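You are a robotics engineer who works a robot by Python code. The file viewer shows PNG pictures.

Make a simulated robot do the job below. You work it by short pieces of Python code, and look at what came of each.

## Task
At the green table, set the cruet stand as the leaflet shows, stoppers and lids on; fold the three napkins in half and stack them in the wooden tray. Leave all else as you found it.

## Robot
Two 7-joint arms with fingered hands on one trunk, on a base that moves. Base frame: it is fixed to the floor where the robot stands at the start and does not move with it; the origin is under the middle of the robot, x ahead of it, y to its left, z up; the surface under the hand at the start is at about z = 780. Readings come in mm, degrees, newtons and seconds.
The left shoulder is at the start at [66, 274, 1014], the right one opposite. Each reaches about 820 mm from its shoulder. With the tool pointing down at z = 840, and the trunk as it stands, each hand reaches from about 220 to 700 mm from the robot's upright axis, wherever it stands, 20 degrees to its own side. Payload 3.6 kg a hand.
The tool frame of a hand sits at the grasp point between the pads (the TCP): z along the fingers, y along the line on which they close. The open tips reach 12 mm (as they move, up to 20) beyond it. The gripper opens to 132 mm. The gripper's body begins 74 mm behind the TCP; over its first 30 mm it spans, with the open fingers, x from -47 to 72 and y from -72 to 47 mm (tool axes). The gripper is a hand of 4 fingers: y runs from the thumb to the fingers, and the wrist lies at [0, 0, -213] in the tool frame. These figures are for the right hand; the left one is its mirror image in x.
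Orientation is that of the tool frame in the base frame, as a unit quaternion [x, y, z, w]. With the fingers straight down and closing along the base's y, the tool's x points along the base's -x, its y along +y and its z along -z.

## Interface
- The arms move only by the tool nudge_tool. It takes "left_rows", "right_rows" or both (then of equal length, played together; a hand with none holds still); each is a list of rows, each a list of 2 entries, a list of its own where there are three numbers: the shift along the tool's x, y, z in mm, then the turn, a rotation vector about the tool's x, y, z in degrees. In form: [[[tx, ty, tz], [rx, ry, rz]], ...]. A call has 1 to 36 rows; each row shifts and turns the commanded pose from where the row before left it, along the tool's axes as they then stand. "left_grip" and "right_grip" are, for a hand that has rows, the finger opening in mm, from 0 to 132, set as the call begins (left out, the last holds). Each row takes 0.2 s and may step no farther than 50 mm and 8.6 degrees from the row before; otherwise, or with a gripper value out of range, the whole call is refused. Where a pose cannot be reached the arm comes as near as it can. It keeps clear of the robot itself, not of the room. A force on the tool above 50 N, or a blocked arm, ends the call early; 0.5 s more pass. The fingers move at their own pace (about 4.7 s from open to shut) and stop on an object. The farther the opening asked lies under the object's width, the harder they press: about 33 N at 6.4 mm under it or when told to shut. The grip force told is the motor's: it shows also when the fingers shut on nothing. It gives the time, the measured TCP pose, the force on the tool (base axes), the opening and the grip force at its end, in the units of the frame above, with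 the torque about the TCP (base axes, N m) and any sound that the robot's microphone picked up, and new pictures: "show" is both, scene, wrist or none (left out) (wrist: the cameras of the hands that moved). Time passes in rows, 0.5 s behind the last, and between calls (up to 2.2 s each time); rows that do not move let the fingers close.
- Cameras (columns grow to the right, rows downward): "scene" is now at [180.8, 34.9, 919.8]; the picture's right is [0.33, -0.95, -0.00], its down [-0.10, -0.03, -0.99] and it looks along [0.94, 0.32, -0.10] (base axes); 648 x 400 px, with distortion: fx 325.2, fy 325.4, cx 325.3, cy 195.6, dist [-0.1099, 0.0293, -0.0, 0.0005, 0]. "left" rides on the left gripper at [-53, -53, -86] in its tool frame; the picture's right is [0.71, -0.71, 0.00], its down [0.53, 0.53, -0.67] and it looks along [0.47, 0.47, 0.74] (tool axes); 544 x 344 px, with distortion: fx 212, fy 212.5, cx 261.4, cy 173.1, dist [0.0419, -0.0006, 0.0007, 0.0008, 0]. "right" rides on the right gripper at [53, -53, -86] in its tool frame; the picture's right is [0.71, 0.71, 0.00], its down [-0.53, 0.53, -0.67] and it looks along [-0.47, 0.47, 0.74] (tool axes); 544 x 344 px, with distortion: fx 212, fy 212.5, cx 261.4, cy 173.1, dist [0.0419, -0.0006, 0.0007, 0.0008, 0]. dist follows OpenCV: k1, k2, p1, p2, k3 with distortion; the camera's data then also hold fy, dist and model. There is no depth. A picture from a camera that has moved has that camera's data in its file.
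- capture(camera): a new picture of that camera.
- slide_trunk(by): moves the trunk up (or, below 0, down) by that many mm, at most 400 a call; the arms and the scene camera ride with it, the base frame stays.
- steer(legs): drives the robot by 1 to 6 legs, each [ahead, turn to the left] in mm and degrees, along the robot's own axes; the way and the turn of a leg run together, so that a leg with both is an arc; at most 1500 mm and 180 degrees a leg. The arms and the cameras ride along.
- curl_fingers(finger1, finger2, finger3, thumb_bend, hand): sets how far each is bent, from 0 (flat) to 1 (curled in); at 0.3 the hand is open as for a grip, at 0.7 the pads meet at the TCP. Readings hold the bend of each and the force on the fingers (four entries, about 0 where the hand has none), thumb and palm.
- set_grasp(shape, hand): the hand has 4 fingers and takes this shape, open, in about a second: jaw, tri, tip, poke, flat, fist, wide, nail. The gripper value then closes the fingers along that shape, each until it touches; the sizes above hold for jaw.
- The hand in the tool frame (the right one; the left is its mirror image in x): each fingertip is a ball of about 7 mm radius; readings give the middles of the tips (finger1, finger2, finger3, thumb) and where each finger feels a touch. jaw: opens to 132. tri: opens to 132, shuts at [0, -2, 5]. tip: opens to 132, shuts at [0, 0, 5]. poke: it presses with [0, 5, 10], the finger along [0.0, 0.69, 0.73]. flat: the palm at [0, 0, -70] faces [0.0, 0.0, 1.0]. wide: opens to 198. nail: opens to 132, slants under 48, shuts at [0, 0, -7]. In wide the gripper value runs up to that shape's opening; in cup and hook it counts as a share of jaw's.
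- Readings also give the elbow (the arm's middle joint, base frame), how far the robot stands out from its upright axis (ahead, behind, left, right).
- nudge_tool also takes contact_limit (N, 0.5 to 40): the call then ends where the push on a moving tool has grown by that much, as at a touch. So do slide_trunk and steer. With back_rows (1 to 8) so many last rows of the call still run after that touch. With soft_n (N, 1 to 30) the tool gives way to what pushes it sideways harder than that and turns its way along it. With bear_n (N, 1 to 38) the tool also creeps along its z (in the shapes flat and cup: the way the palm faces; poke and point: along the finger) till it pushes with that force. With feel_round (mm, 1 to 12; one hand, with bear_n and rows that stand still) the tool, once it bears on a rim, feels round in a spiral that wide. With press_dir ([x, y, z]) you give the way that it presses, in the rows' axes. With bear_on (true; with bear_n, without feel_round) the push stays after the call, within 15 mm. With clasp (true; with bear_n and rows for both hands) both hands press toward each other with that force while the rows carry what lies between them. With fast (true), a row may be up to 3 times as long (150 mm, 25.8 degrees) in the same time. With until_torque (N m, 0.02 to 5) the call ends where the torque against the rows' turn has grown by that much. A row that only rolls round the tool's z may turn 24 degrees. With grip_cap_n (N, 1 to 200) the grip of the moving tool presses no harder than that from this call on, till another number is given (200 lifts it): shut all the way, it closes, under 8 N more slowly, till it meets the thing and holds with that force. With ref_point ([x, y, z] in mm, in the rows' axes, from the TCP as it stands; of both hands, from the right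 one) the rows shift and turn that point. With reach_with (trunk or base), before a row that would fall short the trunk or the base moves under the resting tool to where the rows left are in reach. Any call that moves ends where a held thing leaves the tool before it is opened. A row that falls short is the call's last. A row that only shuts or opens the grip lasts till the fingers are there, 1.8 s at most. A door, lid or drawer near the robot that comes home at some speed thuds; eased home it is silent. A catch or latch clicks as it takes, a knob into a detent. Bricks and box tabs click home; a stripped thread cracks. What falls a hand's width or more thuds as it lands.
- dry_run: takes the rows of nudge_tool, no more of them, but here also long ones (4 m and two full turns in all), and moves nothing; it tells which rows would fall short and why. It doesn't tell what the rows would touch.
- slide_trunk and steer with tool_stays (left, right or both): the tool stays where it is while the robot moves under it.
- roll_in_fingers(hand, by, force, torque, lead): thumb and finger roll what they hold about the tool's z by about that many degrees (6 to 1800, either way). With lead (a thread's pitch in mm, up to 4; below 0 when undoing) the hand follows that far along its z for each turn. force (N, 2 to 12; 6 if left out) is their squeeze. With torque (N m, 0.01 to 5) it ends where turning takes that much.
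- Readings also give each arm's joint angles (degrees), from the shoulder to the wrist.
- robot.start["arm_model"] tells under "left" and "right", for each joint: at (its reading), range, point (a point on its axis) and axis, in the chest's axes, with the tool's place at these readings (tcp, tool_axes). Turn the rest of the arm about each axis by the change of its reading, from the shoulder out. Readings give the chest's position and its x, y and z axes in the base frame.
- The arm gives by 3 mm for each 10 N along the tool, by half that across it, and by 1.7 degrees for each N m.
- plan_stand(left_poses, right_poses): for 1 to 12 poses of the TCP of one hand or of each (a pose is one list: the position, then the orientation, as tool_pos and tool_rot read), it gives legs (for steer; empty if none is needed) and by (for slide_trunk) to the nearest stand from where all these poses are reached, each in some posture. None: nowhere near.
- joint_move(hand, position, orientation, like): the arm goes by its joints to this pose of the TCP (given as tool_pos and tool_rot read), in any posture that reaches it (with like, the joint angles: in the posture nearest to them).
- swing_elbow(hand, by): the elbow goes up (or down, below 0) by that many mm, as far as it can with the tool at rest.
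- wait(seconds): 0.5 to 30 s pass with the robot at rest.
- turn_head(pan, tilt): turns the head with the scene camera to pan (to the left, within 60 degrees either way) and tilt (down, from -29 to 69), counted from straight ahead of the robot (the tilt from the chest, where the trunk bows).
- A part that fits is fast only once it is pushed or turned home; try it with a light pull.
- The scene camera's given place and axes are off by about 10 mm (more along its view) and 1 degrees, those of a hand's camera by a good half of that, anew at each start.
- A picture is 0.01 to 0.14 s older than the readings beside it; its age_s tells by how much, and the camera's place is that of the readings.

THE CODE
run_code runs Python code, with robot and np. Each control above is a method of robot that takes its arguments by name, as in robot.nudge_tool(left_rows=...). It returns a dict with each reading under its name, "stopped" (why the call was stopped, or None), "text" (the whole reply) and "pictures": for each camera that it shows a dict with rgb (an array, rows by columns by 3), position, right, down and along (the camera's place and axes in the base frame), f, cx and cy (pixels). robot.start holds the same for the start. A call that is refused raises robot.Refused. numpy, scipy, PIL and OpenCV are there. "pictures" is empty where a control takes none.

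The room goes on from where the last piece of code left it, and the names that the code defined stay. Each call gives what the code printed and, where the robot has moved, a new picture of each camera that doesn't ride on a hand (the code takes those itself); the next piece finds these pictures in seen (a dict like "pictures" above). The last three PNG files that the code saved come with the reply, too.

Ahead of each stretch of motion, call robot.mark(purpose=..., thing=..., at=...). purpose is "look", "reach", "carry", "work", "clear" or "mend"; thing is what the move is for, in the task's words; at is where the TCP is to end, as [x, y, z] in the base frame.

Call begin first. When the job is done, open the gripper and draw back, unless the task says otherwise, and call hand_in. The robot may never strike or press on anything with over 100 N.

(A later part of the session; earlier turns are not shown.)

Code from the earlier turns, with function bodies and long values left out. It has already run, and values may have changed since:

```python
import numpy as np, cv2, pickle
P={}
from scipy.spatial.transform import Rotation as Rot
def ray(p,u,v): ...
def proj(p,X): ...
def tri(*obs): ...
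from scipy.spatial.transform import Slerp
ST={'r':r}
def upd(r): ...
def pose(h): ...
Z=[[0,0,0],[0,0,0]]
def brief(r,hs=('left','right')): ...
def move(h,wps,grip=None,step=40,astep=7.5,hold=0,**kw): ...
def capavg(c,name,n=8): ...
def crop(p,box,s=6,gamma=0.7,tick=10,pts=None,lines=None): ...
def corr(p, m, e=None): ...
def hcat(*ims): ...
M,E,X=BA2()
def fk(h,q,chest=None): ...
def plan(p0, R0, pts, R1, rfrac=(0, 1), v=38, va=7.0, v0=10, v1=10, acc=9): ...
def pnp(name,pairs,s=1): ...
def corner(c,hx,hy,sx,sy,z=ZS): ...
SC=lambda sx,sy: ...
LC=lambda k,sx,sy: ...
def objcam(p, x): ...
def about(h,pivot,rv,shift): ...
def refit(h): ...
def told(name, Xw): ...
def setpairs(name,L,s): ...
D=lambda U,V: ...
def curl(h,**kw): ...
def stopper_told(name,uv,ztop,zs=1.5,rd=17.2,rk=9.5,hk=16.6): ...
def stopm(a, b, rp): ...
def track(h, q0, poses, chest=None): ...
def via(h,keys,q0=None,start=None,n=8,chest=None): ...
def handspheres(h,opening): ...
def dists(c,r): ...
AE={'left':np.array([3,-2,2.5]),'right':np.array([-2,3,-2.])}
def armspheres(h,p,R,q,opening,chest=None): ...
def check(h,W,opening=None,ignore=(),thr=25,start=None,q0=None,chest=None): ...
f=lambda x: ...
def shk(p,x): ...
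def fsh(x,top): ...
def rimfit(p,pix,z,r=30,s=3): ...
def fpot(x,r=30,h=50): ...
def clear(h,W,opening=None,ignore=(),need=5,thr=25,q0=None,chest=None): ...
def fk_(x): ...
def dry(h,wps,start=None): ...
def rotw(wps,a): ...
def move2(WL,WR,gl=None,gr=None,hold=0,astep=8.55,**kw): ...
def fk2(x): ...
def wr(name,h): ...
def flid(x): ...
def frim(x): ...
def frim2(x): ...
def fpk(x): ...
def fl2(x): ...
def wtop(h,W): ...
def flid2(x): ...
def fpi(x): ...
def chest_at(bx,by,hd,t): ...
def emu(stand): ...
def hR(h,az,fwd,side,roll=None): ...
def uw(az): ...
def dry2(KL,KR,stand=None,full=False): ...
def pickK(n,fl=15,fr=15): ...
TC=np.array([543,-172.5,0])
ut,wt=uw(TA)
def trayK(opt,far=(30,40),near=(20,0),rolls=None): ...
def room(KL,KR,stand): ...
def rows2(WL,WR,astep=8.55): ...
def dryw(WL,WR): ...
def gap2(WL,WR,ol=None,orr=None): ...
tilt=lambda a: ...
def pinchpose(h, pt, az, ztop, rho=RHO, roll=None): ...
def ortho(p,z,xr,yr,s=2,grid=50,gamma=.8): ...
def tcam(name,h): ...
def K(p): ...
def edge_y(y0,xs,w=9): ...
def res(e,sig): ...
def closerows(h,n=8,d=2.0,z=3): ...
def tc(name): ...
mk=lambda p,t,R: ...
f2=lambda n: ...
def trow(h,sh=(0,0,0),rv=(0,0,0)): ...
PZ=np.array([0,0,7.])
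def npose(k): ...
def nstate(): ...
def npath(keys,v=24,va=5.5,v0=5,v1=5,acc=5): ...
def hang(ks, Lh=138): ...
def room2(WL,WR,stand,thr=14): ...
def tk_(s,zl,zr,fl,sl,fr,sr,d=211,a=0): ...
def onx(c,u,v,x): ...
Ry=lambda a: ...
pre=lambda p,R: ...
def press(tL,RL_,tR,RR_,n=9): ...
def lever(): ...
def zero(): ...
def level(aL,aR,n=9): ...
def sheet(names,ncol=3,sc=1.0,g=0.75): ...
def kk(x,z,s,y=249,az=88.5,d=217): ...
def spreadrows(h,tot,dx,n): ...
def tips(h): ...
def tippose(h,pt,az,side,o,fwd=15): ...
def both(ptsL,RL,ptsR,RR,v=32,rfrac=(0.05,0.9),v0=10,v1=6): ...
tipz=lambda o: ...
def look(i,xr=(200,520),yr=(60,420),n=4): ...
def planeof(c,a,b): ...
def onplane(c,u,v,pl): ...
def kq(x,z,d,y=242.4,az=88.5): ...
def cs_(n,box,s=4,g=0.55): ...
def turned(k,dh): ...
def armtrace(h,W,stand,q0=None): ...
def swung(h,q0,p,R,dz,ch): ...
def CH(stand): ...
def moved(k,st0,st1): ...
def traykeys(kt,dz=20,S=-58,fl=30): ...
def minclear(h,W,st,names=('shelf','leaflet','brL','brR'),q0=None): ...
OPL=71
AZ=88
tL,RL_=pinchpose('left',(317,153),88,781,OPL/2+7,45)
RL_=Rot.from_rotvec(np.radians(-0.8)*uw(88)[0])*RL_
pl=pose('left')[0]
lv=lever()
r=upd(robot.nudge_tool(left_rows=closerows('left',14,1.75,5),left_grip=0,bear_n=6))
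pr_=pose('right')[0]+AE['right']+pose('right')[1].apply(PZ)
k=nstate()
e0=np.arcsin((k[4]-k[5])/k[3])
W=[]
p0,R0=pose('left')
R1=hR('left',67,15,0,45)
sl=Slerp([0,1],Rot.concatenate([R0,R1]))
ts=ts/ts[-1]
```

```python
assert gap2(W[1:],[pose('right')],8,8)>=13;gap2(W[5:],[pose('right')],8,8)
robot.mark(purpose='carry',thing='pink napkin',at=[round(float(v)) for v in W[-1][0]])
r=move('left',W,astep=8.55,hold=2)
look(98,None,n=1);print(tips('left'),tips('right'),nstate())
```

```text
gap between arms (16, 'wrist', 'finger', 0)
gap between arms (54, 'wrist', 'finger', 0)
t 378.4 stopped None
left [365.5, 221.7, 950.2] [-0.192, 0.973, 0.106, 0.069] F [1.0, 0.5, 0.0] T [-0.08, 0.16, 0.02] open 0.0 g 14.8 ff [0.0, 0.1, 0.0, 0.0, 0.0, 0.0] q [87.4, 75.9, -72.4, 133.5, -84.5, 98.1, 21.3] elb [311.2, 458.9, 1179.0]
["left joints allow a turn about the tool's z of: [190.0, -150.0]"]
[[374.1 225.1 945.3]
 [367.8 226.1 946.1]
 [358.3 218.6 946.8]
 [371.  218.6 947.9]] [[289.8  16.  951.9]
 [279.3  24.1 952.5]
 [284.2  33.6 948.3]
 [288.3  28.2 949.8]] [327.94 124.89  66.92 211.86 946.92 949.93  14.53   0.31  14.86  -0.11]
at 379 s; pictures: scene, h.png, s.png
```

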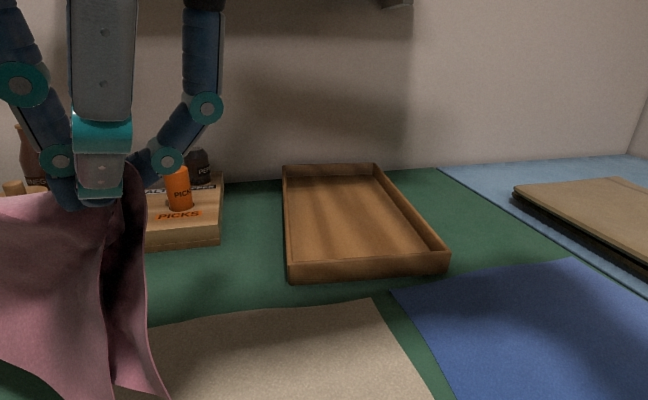

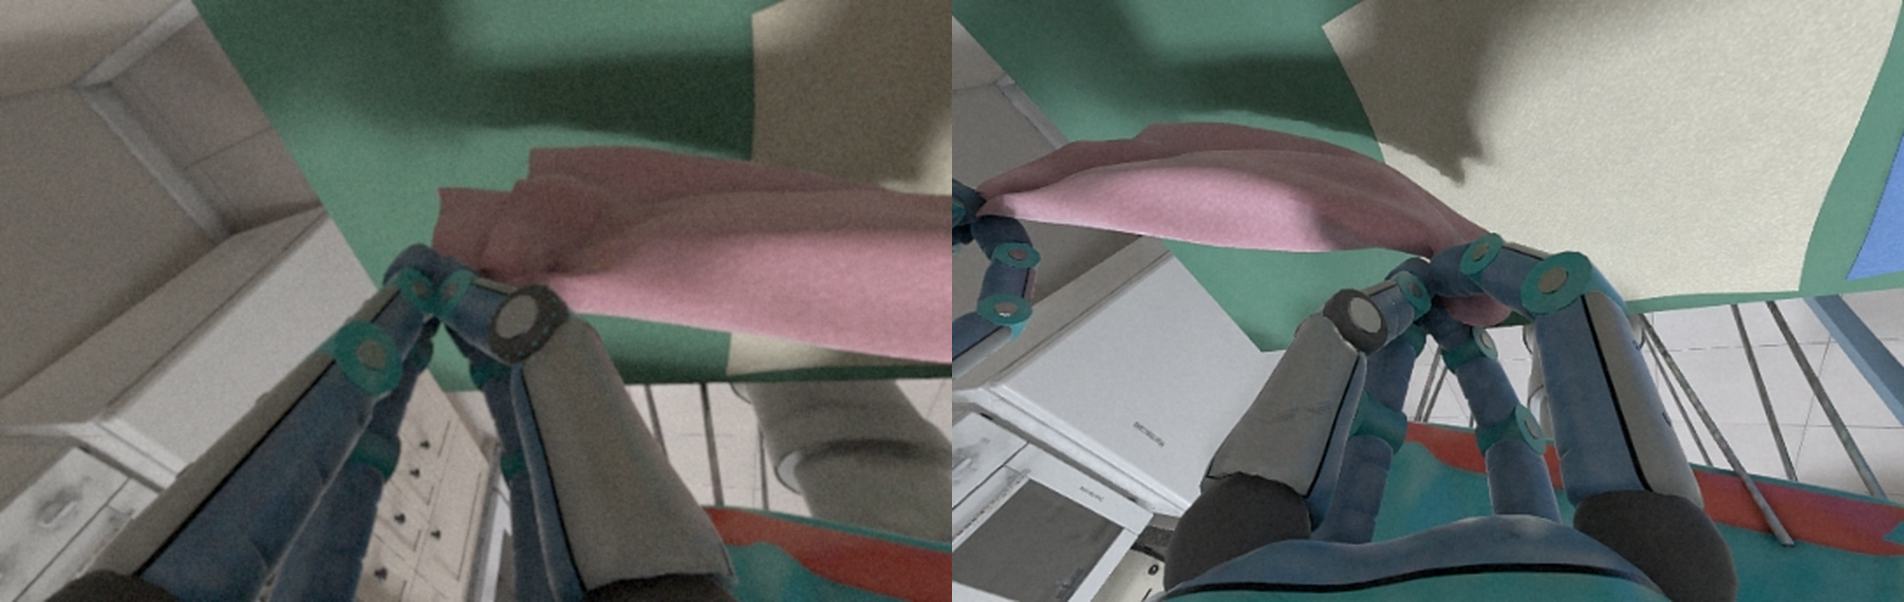

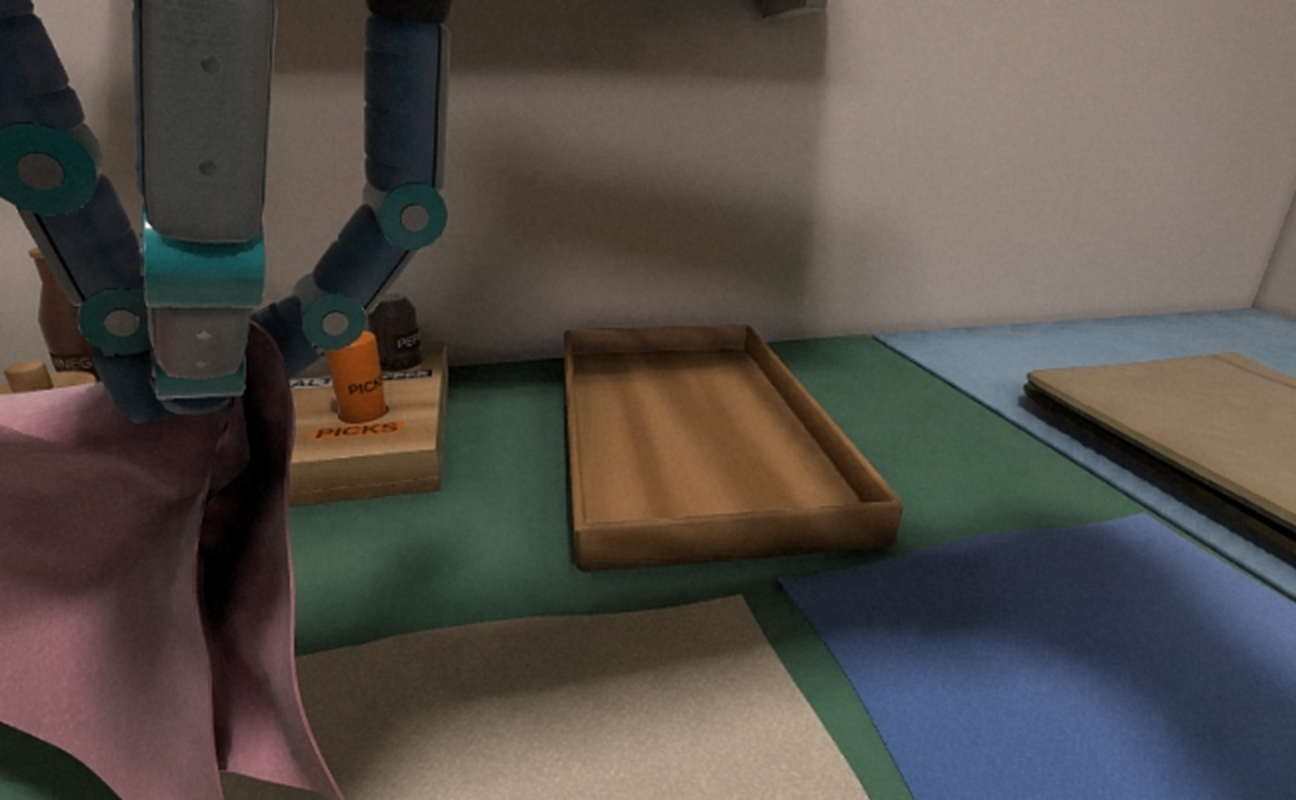

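```python
capavg('scene','s99',1);capavg('left','l99',2);capavg('right','r99',1)
hcat(crop(P['l99'],(225,60,405,190),5,gamma=0.55),crop(P['r99'],(0,50,180,180),5,gamma=0.55)).save('b.png')
k0=nstate();d0=212
def traykeys(kt,dz=16,S=-58,fl=30,a=4):
    return [kt,[385,-60,30,d0,950,950+dz*.7,24,-34,15,0],[452,-185,2,d0,950,950+dz,fl,S,17,-5],tk_(-58,944,944+dz,fl,S,20,-10,d0,a),tk_(-62,915,915+dz,fl,S+6,20,-10,d0,a),tk_(-28,893,893+dz*.9,fl,-43,20,-6,d0,a),tk_(0,872,872+dz*.7,fl,-33,20,-3,d0,a),tk_(44,830,830+dz*.3,fl,-16,20,0,d0,a),tk_(56,814,815,fl,-10,20,0,d0,a)]
for hd,fl in((-12.9,30),(-12.9,38),(-16,32),(-18,32)):
    st=(-37.1,4,hd,107);kt=moved(k0,(-37.1,4,-12.9,107),st);WL,WR,ks=npath(traykeys(kt,fl=fl),v=40,va=7)
    print(st,fl,minclear('left',WL,st),dry2(WL[:36],WR[:36],st)[:130])
```

```text
(-37.1, 4, -12.9, 107) 30 ((14, 'shelf', 'fore', 17), 0.1, 16) every row is in reach
(-37.1, 4, -12.9, 107) 38 ((27, 'shelf', 'fore', 18), 0.2, 38) every row is in reach
(-37.1, 4, -16, 107) 32 ((5, 'shelf', 'fore', 17), 0.1, 40) every row is in reach
(-37.1, 4, -18, 107) 32 ((1, 'shelf', 'fore', 17), 0.1, 46) every row is in reach
at 379 s; pictures: scene, b.png
```

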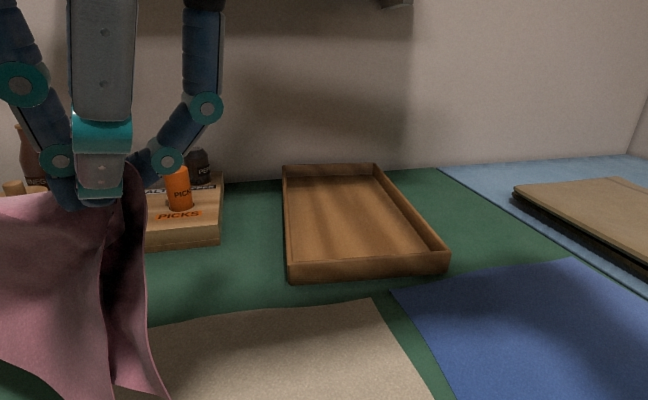

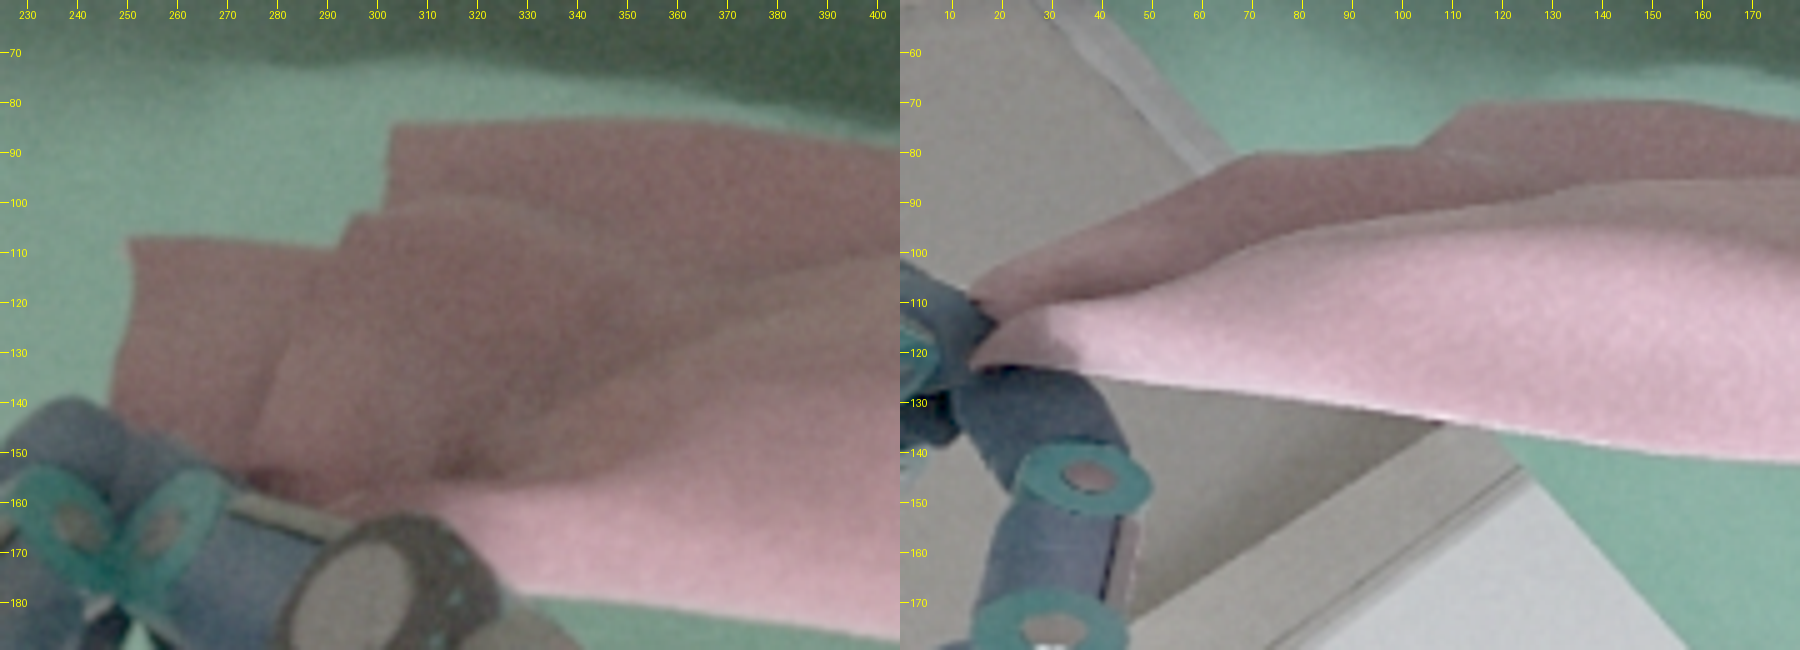

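```python
cs=corr(P['s99'],M['scene'],E['s53']);cl,cr=tc('l99'),tc('r99');u_,w_=uw(k0[2]);pL=pose('left')[0]+AE['left']+pose('left')[1].apply(PZ)
rel=lambda X,o=pL:np.array([(X-o)@u_,(X-o)@w_,X[2]-o[2]]).round(0)
X,e=tri((cl,303,85),(cr,112,71));print('far layer corner',rel(X),e)
X,e=tri((cl,295,102),(cr,69,80));print('far layer kink',rel(X),e)
def onw(c,u,v,w,o=pL):
    o_,d=ray(c,u,v);return rel(o_+d*((o+w_*w-o_)@w_)/(d@w_),o)
for w in(-10,0,10,20):print(w,'near layer corner',onw(cl,250,107,w),'| right end: near',onw(cs,110,400,w,pr_),'far',onw(cs,171,399,w,pr_),'near edge',onw(cs,0,360,w,pr_),onw(cs,60,400,w,pr_))
```

```text
far layer corner [-17.  -6. -95.] [array([-0.5,  4.1]), array([-0.8, -3.2])]
far layer kink [-16. -11. -51.] [array([-0.6,  4.6]), array([-0.8, -3.5])]
-10 near layer corner [ 12. -10. -44.] | right end: near [  63.  -10. -180.] far [   8.  -10. -161.] near edge [ 155.  -10. -162.] [ 115.  -10. -198.]
0 near layer corner [ 18.  -0. -65.] | right end: near [  47.    0. -160.] far [  -3.    0. -142.] near edge [ 131.    0. -143.] [  95.    0. -176.]
10 near layer corner [ 25.  10. -86.] | right end: near [  32.   10. -140.] far [ -13.   10. -124.] near edge [ 108.   10. -125.] [  75.   10. -154.]
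20 near layer corner [  31.   20. -106.] | right end: near [  17.   20. -120.] far [ -24.   20. -105.] near edge [  84.   20. -106.] [  55.   20. -133.]
at 379 s; pictures: none, as the robot has not moved
```

```python
d0=212
keys=[k0,[372,5,45,d0,945,964,24,-20,15,0],[425,-125,17,d0,935,972,34,-44,16,-3]]
WL,WR,ks=npath(keys,v=22,va=4.5,v0=4,v1=4,acc=3)
clear('left',WL,8);clear('right',WR,8);gap2(WL,WR,8,8);print(hang(ks,128));assert dryw(WL,WR)
robot.mark(purpose='carry',thing='pink napkin',at=[round(float(v)) for v in WL[-1][0]])
r=move2(WL,WR,hold=2)
look(100,None,n=1);print(nstate())
```

```text
22 rows; ikerr 0.0 q [  88.   37.  -82.  106. -146.   69.   12.] {}
22 rows; ikerr 0.0 q [  83.   40.  -55.  121.   80. -100.  -71.] {}
gap between arms (72, 'body', 'finger', 21)
{'stand': (2, 14), 'tray': (0, 19)}
22 rows: every row is in reach
t 384.1 stopped None
left [516.0, -90.7, 935.0] [0.11, 0.886, -0.168, 0.418] F [2.3, -2.1, -2.1] T [0.05, 0.02, 0.07] open 0.0 g 14.1 ff [0.1, 0.0, 0.0, 0.0, 0.1, 0.0] q [88.3, 37.6, -82.8, 107.0, -146.3, 68.5, 12.2] elb [385.9, 276.1, 1117.2]
right [328.4, -158.0, 978.2] [-0.514, 0.846, -0.059, 0.127] F [0.2, -0.1, -0.2] T [-0.01, 0.01, 0.02] open 0.0 g 8.8 ff [0.0, 0.0, 0.1, 0.0, 0.1, 0.0] q [85.9, 42.0, -57.7, 121.3, 82.1, -97.5, -70.8] elb [211.9, -442.0, 1124.0]
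["left joints allow a turn about the tool's z of: [210.0, -190.0]", "right joints allow a turn about the tool's z of: [240.0, -100.0]"]
[ 425.03 -124.86   17.05  210.94  934.34  972.17   33.95  -44.26   15.82   -3.07]
at 384 s; pictures: scene, h.png, s.png
```

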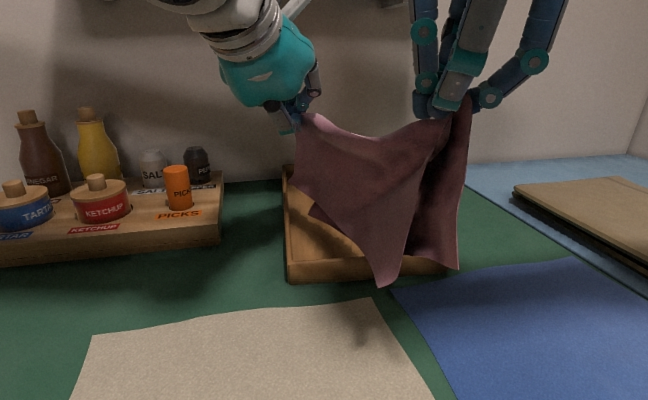

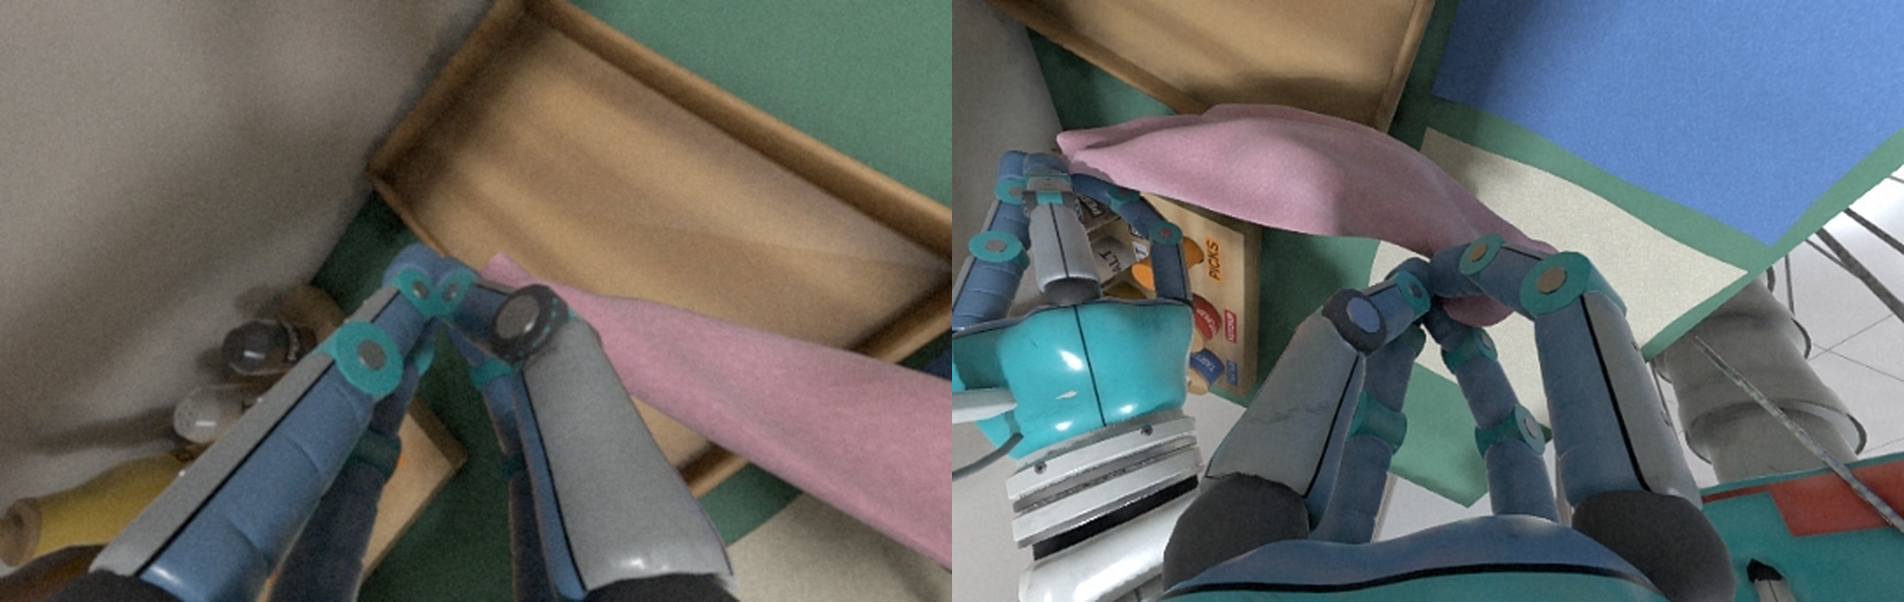

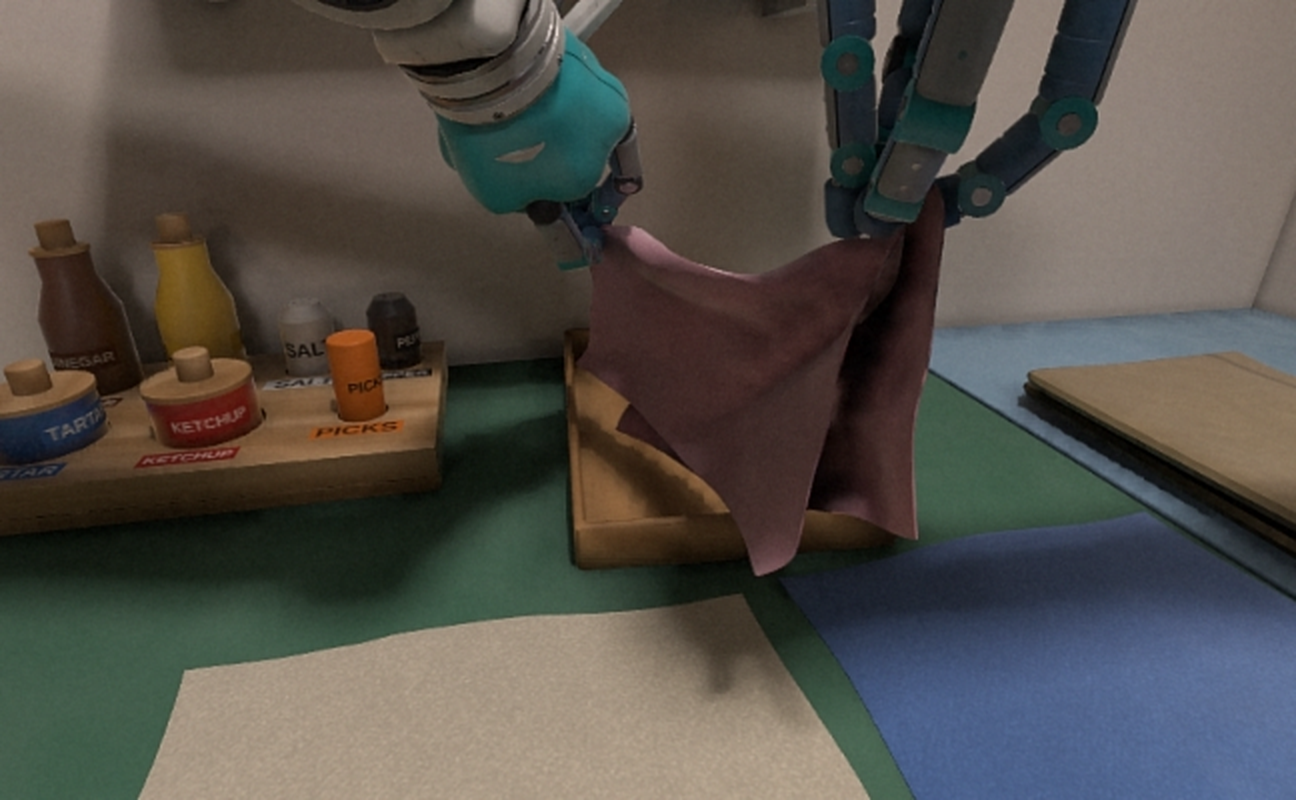

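```python
capavg('scene','s101',3);capavg('right','r101',2)
crop(P['s101'],(270,80,490,300),6,gamma=0.5).save('a.png');crop(P['r101'],(40,30,370,180),5,gamma=0.6).save('b.png')
k0=nstate();cs=corr(P['s101'],M['scene'],E['s53']);cr=tc('r101');u_,w_=uw(k0[2])
pL=pose('left')[0]+AE['left']+pose('left')[1].apply(PZ);pR=pose('right')[0]+AE['right']+pose('right')[1].apply(PZ)
for w in(-20,-10,0,10,20):print(w,'NL',onw(cs,288,183,w,pL),'FL',onw(cs,308,215,w,pL),'NR',onw(cs,378,288,w,pR),'FR',onw(cs,459,270,w,pR),'sag',onw(cs,378,139,w,pR))
print('check pinch px',proj(cs,pL)[0],proj(cs,pR)[0])
print('tray px',proj(cs,np.array([[406.9,-69.8,807],[386.8,-241.3,807],[677.8,-274.4,807],[700.6,-104.4,807]])))
```

```text
-20 NL [  67.  -20. -119.] FL [   5.  -20. -144.] NR [  62.  -20. -199.] FR [ -22.  -20. -122.] sag [ 82. -20. -46.]
-10 NL [  45.  -10. -109.] FL [ -13.  -10. -133.] NR [  52.  -10. -187.] FR [ -28.  -10. -114.] sag [ 71. -10. -43.]
0 NL [  23.   -0. -100.] FL [ -32.   -0. -122.] NR [  41.   -0. -175.] FR [ -34.    0. -106.] sag [ 59.  -0. -39.]
10 NL [  2.  10. -90.] FL [ -50.   10. -111.] NR [  31.   10. -163.] FR [-40.  10. -98.] sag [ 48.  10. -35.]
20 NL [-20.  20. -80.] FL [ -68.   20. -100.] NR [  20.   20. -151.] FR [-46.  20. -90.] sag [ 36.  20. -31.]
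check pinch px [294.43 109.53] [444.77  99.36]
tray px [[292.06 263.88]
 [456.61 251.85]
 [378.4  162.94]
 [285.22 165.01]]
at 384 s; pictures: a.png, b.png
```

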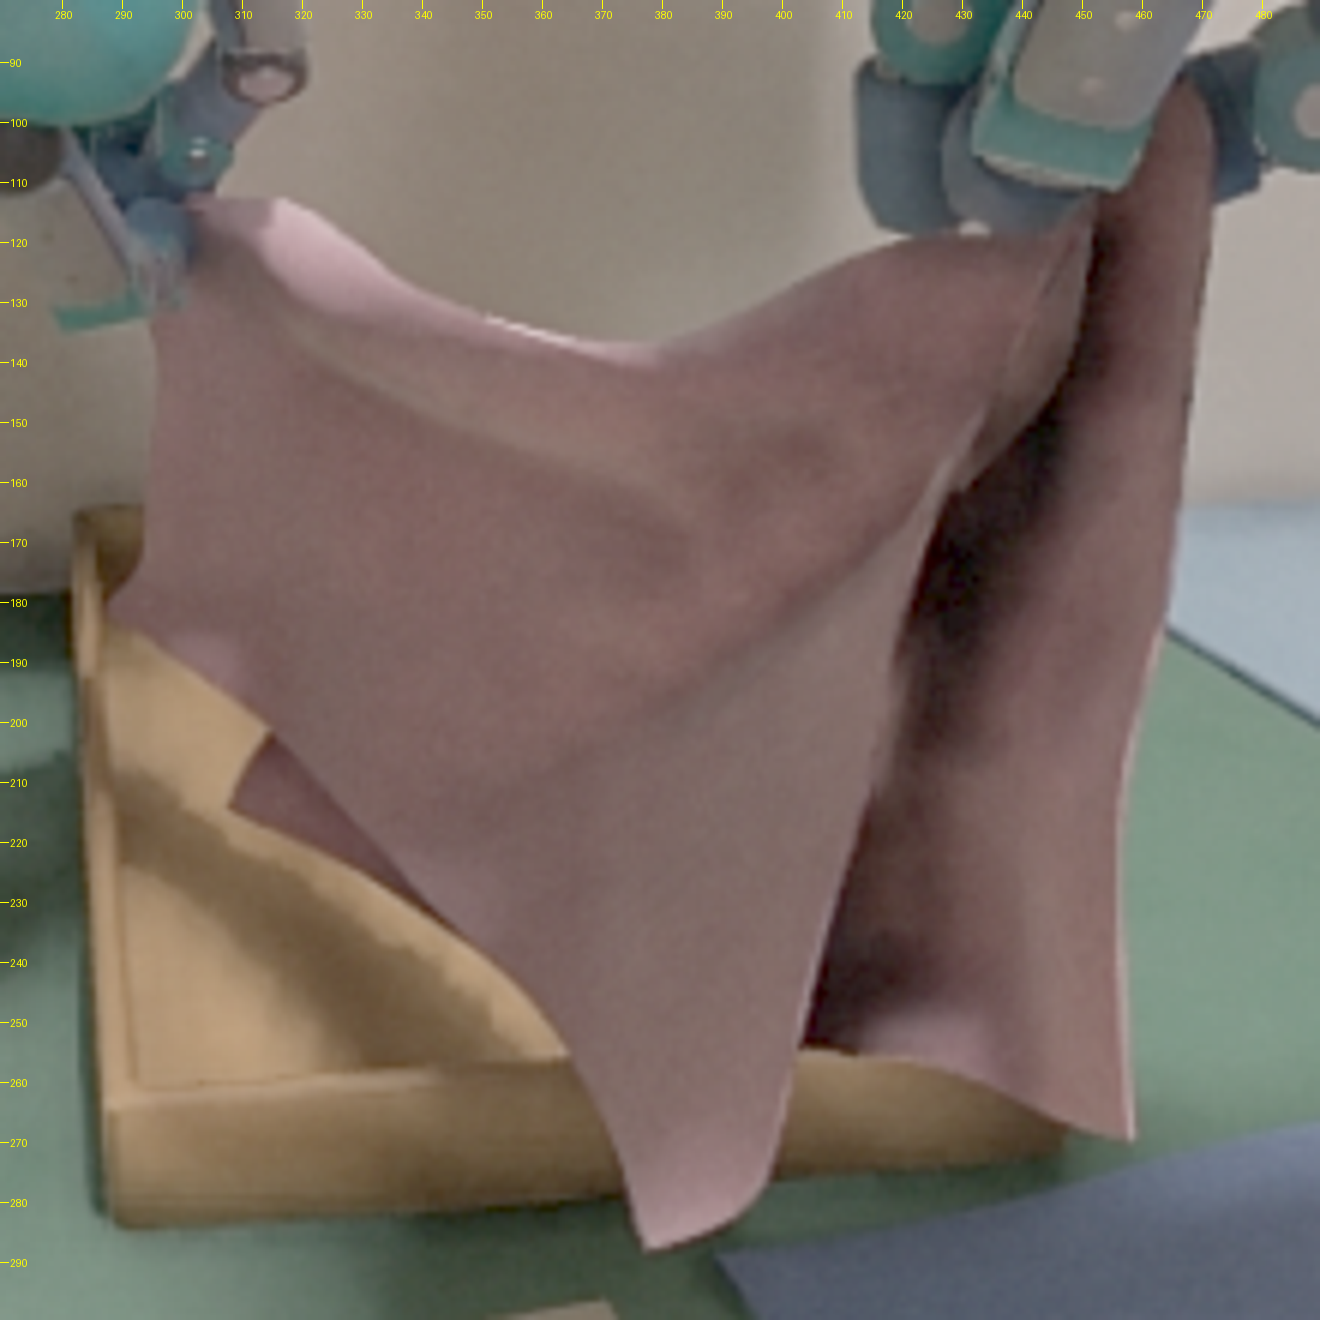

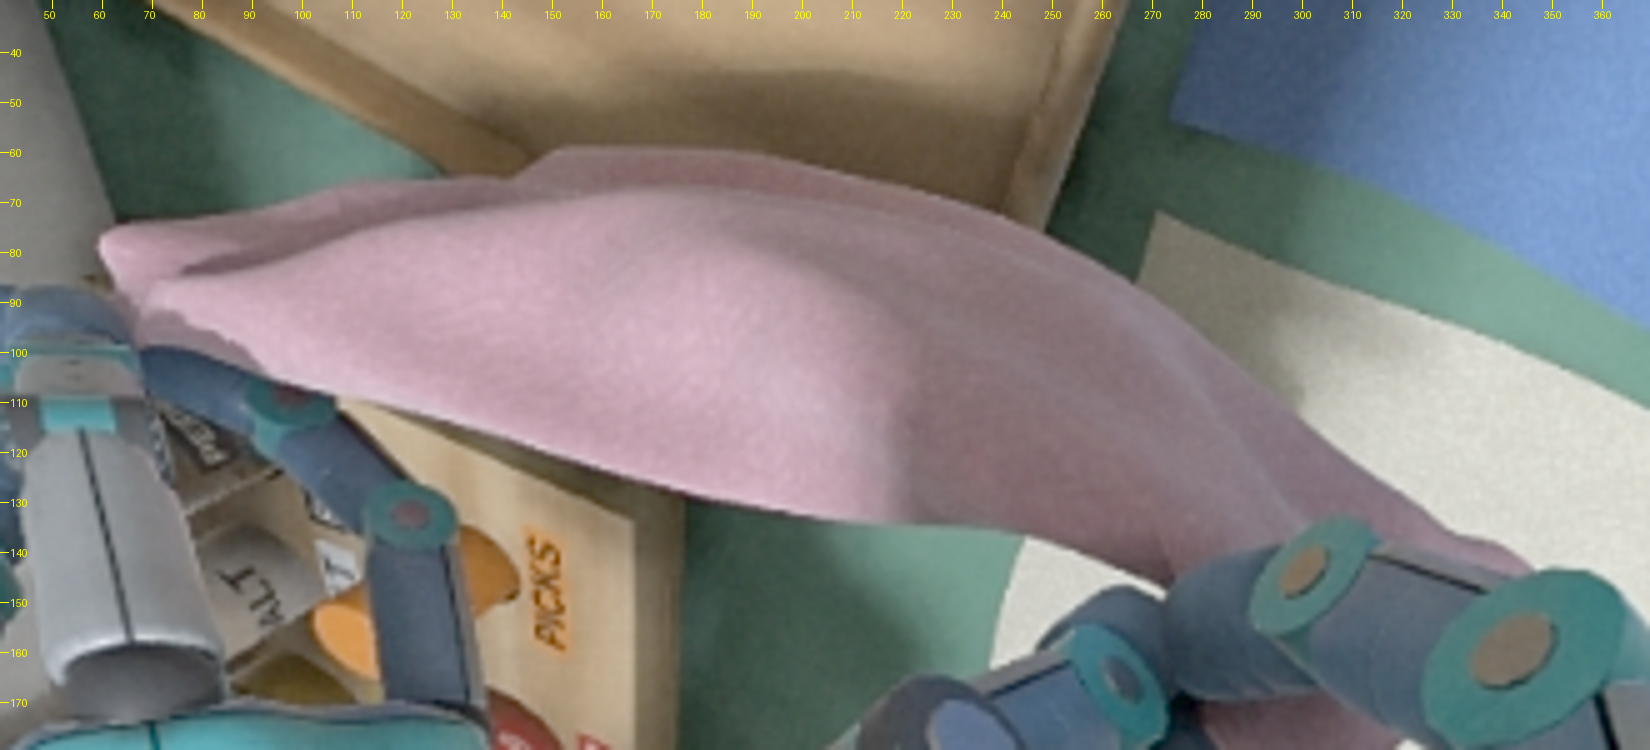

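```python
def laykeys(az,c_end,d=222,drag=25):
    u,w=uw(az);c=np.r_[c_end,0];f=lambda s,z,sd:[*(c-w*s)[:2],az,d,z,z,15,sd,15,sd]
    return [f(150+drag,950,-12),f(150+drag-8,935,-11),f(118,905,-7),f(82,875,-2),f(34,830,5),f(8,803,8),f(0,796,9)]
for az,ce in((90,(270,250)),(80,(285,252)),(70,(305,258))):
    lk=laykeys(az,ce)
    keys=[k0,[385,20,45,216,955,965,22,-22,15,-3],[400,150,(45+az)/2+6,220,955,958,17,-14,15,-10]]+lk
    WL,WR,ks=npath(keys,v=34,va=7)
    print(az,len(WL),np.round(lk[0][:2]),room2(WL,WR,(-37.1,4,-12.9,107)),hang(ks,150));print('  ',dry2(WL[:36],WR[:36]))
```

```text
90 28 [445. 250.] [('l', {'table': (8, 'finger', 27)}, np.float64(0.0), [66.0, 96.0, -94.0, 141.0, -104.0, 77.0, 29.0]), ('r', {'table': (8, 'finger', 27)}, np.float64(0.0), [81.0, -8.0, -74.0, 73.0, 83.0, -76.0, -144.0])] {'tray': (0, 0), 'stand': (0, 5)}
   right hand would fall short: row 17, 18 (row 17: the arm would meet the robot's body; short by 18.0 mm and 2.0 degrees
80 27 [457. 222.] [('l', {'table': (8, 'finger', 26)}, np.float64(0.0), [67.0, 93.0, -92.0, 137.0, -105.0, 78.0, 18.0]), ('r', {'table': (8, 'finger', 26)}, np.float64(0.0), [80.0, -7.0, -75.0, 77.0, 79.0, -74.0, -131.0])] {'tray': (0, 0), 'stand': (0, 5)}
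   right hand would fall short: row 17 (row 17: the arm would meet the robot's body; short by 17.0 mm and 2.0 degrees
70 26 [469. 198.] [('l', {'table': (8, 'finger', 25)}, np.float64(0.0), [68.0, 91.0, -91.0, 131.0, -105.0, 79.0, 5.0]), ('r', {'table': (8, 'finger', 25)}, np.float64(0.0), [81.0, -8.0, -75.0, 77.0, 76.0, -73.0, -119.0])] {'tray': (0, 0), 'stand': (0, 6)}
   right hand would fall short: row 22, 23, 24, 25, 26 (row 22: the arm would meet the robot's body; short by 14.0 mm and 1.0 degrees
at 384 s; pictures: scene
```

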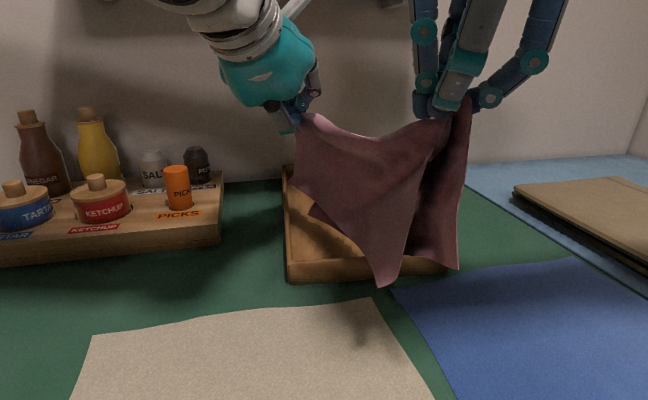

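```python
d1=221
def tk2(sL,sR,zl,zr,fl,sl,fr,sr,d=d1,uR=-110):
    du=np.sqrt(d*d-(sL-sR)**2-(zl-zr)**2);pR_=TC+ut*uR+wt*sR;pL_=TC+ut*(uR+du)+wt*sL;c=(pL_+pR_)/2
    return [c[0],c[1],np.degrees(np.arctan2(*(pL_-pR_)[[1,0]])),d,zl,zr,fl,sl,fr,sr]
keysA=[k0,[478,-88,6,217,948,972,37,-54,18,-3],tk2(100,100,958,955,38,-58,20,-3),tk2(96,96,958,922,38,-58,20,-3)]
keysB=[tk2(76,76,948,903,38,-56,20,-3),tk2(64,66,932,888,38,-53,20,-3),tk2(36,42,913,873,38,-48,19,-3),tk2(12,18,897,855,38,-44,18,-3),tk2(-22,-16,868,821,38,-38,16,-3),tk2(-42,-37,849,799,38,-34,15,-3)]
WL,WR,ks=npath(keysA+keysB,v=17,va=4.5,v0=4,v1=4,acc=3)
st=(-37.1,4,-12.9,107)
print(len(WL));clear('left',WL,8,need=-99);clear('right',WR,8,need=-99);gap2(WL,WR,8,8);dryw(WL,WR)
```

```text
27
27 rows; ikerr 18.1 q [ 103.   -1. -147.   38. -164.   -6.   61.] {'shelf': (-8.2, 'fore', 11), 'leaflet': (16.1, 'fore', 11)}
Traceback (most recent call last):
  File "code210", line 9, in <module>
    print(len(WL));clear('left',WL,8,need=-99);clear('right',WR,8,need=-99);gap2(WL,WR,8,8);dryw(WL,WR)
                   ~~~~~^^^^^^^^^^^^^^^^^^^^^^
  File "code90", line 15, in clear
    assert min(v[0] for v in best.values())>=need and err<2,'too close'
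           ^^^^^^^^^^^^^^^^^^^^^^^^^^^^^^^^^^^^^^^^^^^^^^^^
AssertionError: too close
at 384 s; pictures: none, as the robot has not moved
```

```python
def trace(h,W,every=2,op=8):
    T=track(h,ST['r'][h+'_joint angles'],[w[:2] for w in W])
    for i,((q,e),w) in enumerate(zip(T,W)):
        c,r_,nm=armspheres(h,np.array(w[0]),w[1],q,op);ds=dists(c,r_);j=np.argmin(ds['shelf'])
        if i%every==0 or i==len(W)-1:print(i,w[0].round(0),'wr',(w[0]+w[1].apply([0,0,-213])).round(0),'el',fk(h,q)[0][3].round(0),'shelf',round(ds['shelf'][j]),nm[j],q.round(0),round(e,1))
trace('left',WL)
print(dry2(WL,WR))
```

```text
0 [519. -89. 936.] wr [ 369.   -4. 1061.] el [ 386.  280. 1114.] shelf 54 cam [  88.   38.  -83.  107. -147.   67.   12.] 0.0
2 [531. -83. 939.] wr [ 381.   11. 1057.] el [ 385.  295. 1111.] shelf 49 cam [  86.   41.  -82.  107. -150.   63.   12.] 0.0
4 [552. -75. 943.] wr [ 404.   33. 1051.] el [ 382.  317. 1107.] shelf 44 cam [  84.   44.  -82.  105. -153.   55.   11.] 0.0
6 [583. -72. 949.] wr [ 443.   54. 1047.] el [ 380.  331. 1105.] shelf 34 wrist [  83.   47.  -82.  100. -153.   42.    7.] 0.0
8 [616. -74. 953.] wr [ 486.   66. 1047.] el [ 380.  327. 1114.] shelf 20 wrist [  85.   46.  -85.   90. -148.   28.    1.] 0.0
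10 [647. -78. 956.] wr [ 529.   74. 1046.] el [ 383.  308. 1135.] shelf -1 fore [  91.   44.  -94.   79. -138.   12.   -4.] 0.0
12 [656. -81. 957.] wr [ 543.   75. 1046.] el [ 383.  295. 1146.] shelf -8 fore [  94.   42. -100.   75. -135.    6.   -4.] 0.0
14 [651. -97. 952.] wr [ 538.   58. 1043.] el [ 385.  282. 1143.] shelf -4 fore [  94.   40.  -99.   74. -135.    8.   -4.] 0.0
16 [ 649. -120.  928.] wr [ 536.   29. 1031.] el [ 384.  247. 1145.] shelf 1 fore [  97.   34. -106.   69. -132.    8.   -4.] 0.0
18 [ 646. -148.  910.] wr [ 534.   -7. 1024.] el [ 375.  196. 1156.] shelf 5 fore [ 102.   25. -117.   62. -124.    5.   -4.] 0.0
20 [ 643. -174.  892.] wr [ 529.  -43. 1015.] el [ 354.  135. 1162.] shelf 13 fore [ 108.   13. -135.   54. -114.   -0.    3.] 0.0
22 [ 639. -197.  873.] wr [ 525.  -74. 1004.] el [ 333.   93. 1142.] shelf 30 fore [ 108.    3. -147.   45. -151.   -5.   51.] 0.4
24 [ 637. -213.  859.] wr [521. -97. 995.] el [ 329.   86. 1122.] shelf 43 fore [ 105.    0. -147.   40. -164.   -6.   62.] 10.1
26 [ 635. -222.  850.] wr [ 519. -111.  989.] el [ 327.   83. 1112.] shelf 51 fore [ 103.   -1. -147.   38. -164.   -6.   61.] 18.1
every row is in reach
at 384 s; pictures: scene
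```

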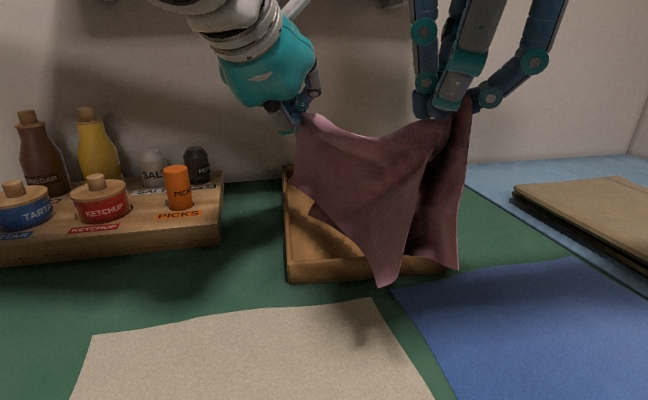

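```python
def evalp(WL,WR,ol=8,orr=8):
    S={};o={}
    for h,Wx,op in(('left',WL,ol),('right',WR,orr)):
        T=track(h,ST['r'][h+'_joint angles'],[w[:2] for w in Wx]);S[h]=[armspheres(h,np.array(w[0]),w[1],q,op) for w,(q,e) in zip(Wx,T)];b={}
        for i,(c,r_,nm) in enumerate(S[h]):
            for n,d in dists(c,r_).items():
                j=np.argmin(d)
                if d[j]<b.get(n,(22,))[0]:b[n]=(round(float(d[j])),nm[j],i)
        Q=np.array([q for q,e in T]);o[h[0]]=(b,'err',round(float(max(e for q,e in T)),1),'j4',int(Q[:,3].min()),'j6',int(abs(Q[:,5]).min()),int(abs(Q[:,5]).max()))
    g=(1e9,)
    for i,((c1,r1,n1),(c2,r2,n2)) in enumerate(zip(S['left'],S['right'])):
        d=np.linalg.norm(c1[:,None]-c2[None],axis=2)-r1[:,None]-r2[None];j,k=np.unravel_index(d.argmin(),d.shape)
        if d[j,k]<g[0]:g=(round(float(d[j,k])),n1[j],n2[k],i)
    return o,g
def mk(fl,sl,fr,sr):
    A=[k0,[478,-88,6,217,948,972,(34+fl)/2+3,(sl-44)/2,(16+fr)/2+3,sr*.7],tk2(100,100,958,955,fl,sl,fr,sr),tk2(96,96,958,922,fl,sl,fr,sr)]
    B=[tk2(76,76,948,903,fl,sl,fr,sr),tk2(64,66,932,888,fl,sl,fr-2,sr*.9),tk2(36,42,913,873,fl-2,sl,fr-4,sr*.7),tk2(12,18,897,855,fl-3,sl+3,fr-6,sr*.5),tk2(-22,-16,868,821,fl-5,sl+6,fr-10,sr*.2),tk2(-42,-37,849,799,fl-6,sl+9,fr-12,0)]
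    return A,B
for a in((52,-30,30,10),(55,-22,35,15),(48,-38,25,5),(58,-30,35,10)):
    A,B=mk(*a);WL,WR,ks=npath(A+B,v=30,va=7);print(a,*evalp(WL,WR));print('   ',dry2(WL,WR))
```

```text
(52, -30, 30, 10) {'l': ({'shelf': (-7, 'fore', 8), 'leaflet': (16, 'fore', 8)}, 'err', 0.1, 'j4', 16, 'j6', 35, 68), 'r': ({'tray': (1, 'finger', 18), 'table': (12, 'finger', 18)}, 'err', 0.0, 'j4', 97, 'j6', 80, 96)} (29, 'wrist', 'finger', 7)
    left hand would fall short: row 19 (row 19: the arm would meet the robot's body; short by 4.0 mm and 1.0 degrees
(55, -22, 35, 15) {'l': ({'shelf': (-6, 'wrist', 8), 'leaflet': (17, 'wrist', 9)}, 'err', 6.2, 'j4', 11, 'j6', 38, 69), 'r': ({'tray': (-2, 'finger', 18), 'table': (11, 'finger', 18)}, 'err', 0.0, 'j4', 101, 'j6', 79, 96)} (20, 'wrist', 'finger', 7)
    left hand would fall short: row 18, 19 (row 18: the arm would meet the robot's body; short by 11.0 mm and 1.0 degrees
(48, -38, 25, 5) {'l': ({'shelf': (-10, 'fore', 8), 'leaflet': (14, 'fore', 8)}, 'err', 0.0, 'j4', 26, 'j6', 30, 68), 'r': ({'tray': (2, 'finger', 17), 'table': (13, 'finger', 17)}, 'err', 0.0, 'j4', 92, 'j6', 81, 96)} (43, 'wrist', 'finger', 6)
    every row is in reach
(58, -30, 35, 10) {'l': ({'shelf': (10, 'wrist', 8)}, 'err', 0.0, 'j4', 25, 'j6', 37, 68), 'r': ({'tray': (-2, 'finger', 18), 'table': (11, 'finger', 18)}, 'err', 0.0, 'j4', 101, 'j6', 79, 96)} (13, 'wrist', 'finger', 7)
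    every row is in reach
at 384 s; pictures: scene
```

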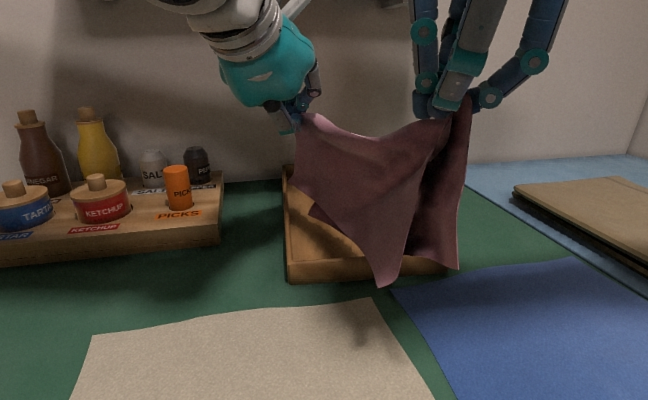

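```python
def mk(fl,sl,fr,sr):
    A=[k0,[478,-108,2,217,938,972,(34+fl)/2+3,(sl-44)/2,(16+fr)/2+3,sr*.7],tk2(62,98,940,962,fl,sl,fr,sr),tk2(64,98,940,925,fl,sl,fr,sr)]
    B=[tk2(66,78,938,902,fl,sl,fr,sr),tk2(62,66,930,888,fl,sl,fr-1,sr*.9),tk2(36,42,913,873,fl-2,sl,fr-3,sr*.7),tk2(12,18,897,855,fl-3,sl+2,fr-5,sr*.5),tk2(-18,-16,872,821,fl-4,sl+4,fr-8,sr*.2),tk2(-34,-37,858,799,fl-5,sl+6,15,0)]
    return A,B
for a in((50,-38,26,5),(52,-36,28,6),(48,-42,24,4)):
    A,B=mk(*a);WL,WR,ks=npath(A+B,v=30,va=7);print(a,*evalp(WL,WR));print('   ',dry2(WL,WR))
```

```text
(50, -38, 26, 5) {'l': ({'shelf': (2, 'fore', 8)}, 'err', 0.0, 'j4', 40, 'j6', 25, 67), 'r': ({'tray': (2, 'finger', 18), 'table': (12, 'finger', 18)}, 'err', 0.0, 'j4', 91, 'j6', 79, 96)} (27, 'wrist', 'finger', 7)
    every row is in reach
(52, -36, 28, 6) {'l': ({'shelf': (7, 'fore', 9)}, 'err', 0.0, 'j4', 39, 'j6', 28, 68), 'r': ({'tray': (2, 'finger', 18), 'table': (12, 'finger', 18)}, 'err', 0.0, 'j4', 93, 'j6', 79, 96)} (21, 'wrist', 'finger', 8)
    every row is in reach
(48, -42, 24, 4) {'l': ({'shelf': (0, 'fore', 8)}, 'err', 0.0, 'j4', 41, 'j6', 19, 67), 'r': ({'tray': (2, 'finger', 18), 'table': (12, 'finger', 18)}, 'err', 0.0, 'j4', 89, 'j6', 79, 97)} (35, 'wrist', 'finger', 7)
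    every row is in reach
at 384 s; pictures: scene
```

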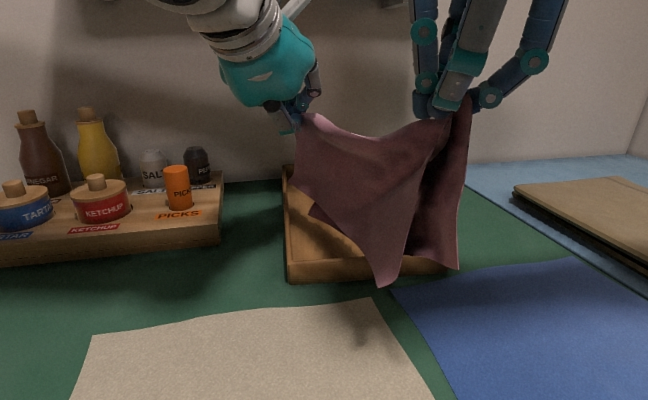

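```python
def evalq(WL,WR,qL):
    old=ST['r']['left_joint angles'];ST['r']['left_joint angles']=list(qL)
    try:return evalp(WL,WR)
    finally:ST['r']['left_joint angles']=old
for dz in(-70,-110):
    q=swung('left',ST['r']['left_joint angles'],*pose('left'),dz,None);print(dz,q.round(0),fk('left',q)[0][3].round(0))
    for a in((50,-38,26,5),(46,-42,24,4),(42,-40,22,0)):
        A,B=mk(*a);WL,WR,ks=npath(A+B,v=30,va=7);print('  ',a,*evalq(WL,WR,q))
```

```text
-70 [  75.   34.  -67.  107. -152.   76.   -1.] [ 379.  281. 1047.]
   (50, -38, 26, 5) {'l': ({'shelf': (18, 'fore', 8)}, 'err', 0.0, 'j4', 40, 'j6', 33, 75), 'r': ({'tray': (2, 'finger', 18), 'table': (12, 'finger', 18)}, 'err', 0.0, 'j4', 91, 'j6', 79, 96)} (25, 'wrist', 'finger', 7)
   (46, -42, 24, 4) {'l': ({'shelf': (13, 'fore', 8)}, 'err', 0.0, 'j4', 40, 'j6', 29, 75), 'r': ({'tray': (2, 'finger', 18), 'table': (12, 'finger', 18)}, 'err', 0.0, 'j4', 89, 'j6', 79, 97)} (39, 'wrist', 'finger', 7)
   (42, -40, 22, 0) {'l': ({'shelf': (6, 'fore', 8)}, 'err', 0.0, 'j4', 34, 'j6', 33, 75), 'r': ({'tray': (2, 'finger', 18), 'table': (12, 'finger', 18)}, 'err', 0.0, 'j4', 85, 'j6', 79, 97)} (48, 'wrist', 'finger', 6)
-110 [  68.   30.  -58.  106. -156.   80.   -9.] [ 369.  276. 1007.]
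   (50, -38, 26, 5) {'l': ({'shelf': (20, 'wrist', 7)}, 'err', 0.0, 'j4', 40, 'j6', 38, 79), 'r': ({'tray': (2, 'finger', 18), 'table': (12, 'finger', 18)}, 'err', 0.0, 'j4', 91, 'j6', 79, 96)} (24, 'wrist', 'finger', 7)
   (46, -42, 24, 4) {'l': ({'shelf': (18, 'wrist', 6)}, 'err', 0.0, 'j4', 40, 'j6', 35, 79), 'r': ({'tray': (2, 'finger', 18), 'table': (12, 'finger', 18)}, 'err', 0.0, 'j4', 89, 'j6', 79, 97)} (39, 'wrist', 'finger', 7)
   (42, -40, 22, 0) {'l': ({'shelf': (10, 'wrist', 6)}, 'err', 0.0, 'j4', 34, 'j6', 38, 78), 'r': ({'tray': (2, 'finger', 18), 'table': (12, 'finger', 18)}, 'err', 0.0, 'j4', 85, 'j6', 79, 97)} (47, 'wrist', 'finger', 6)
at 384 s; pictures: none, as the robot has not moved
```

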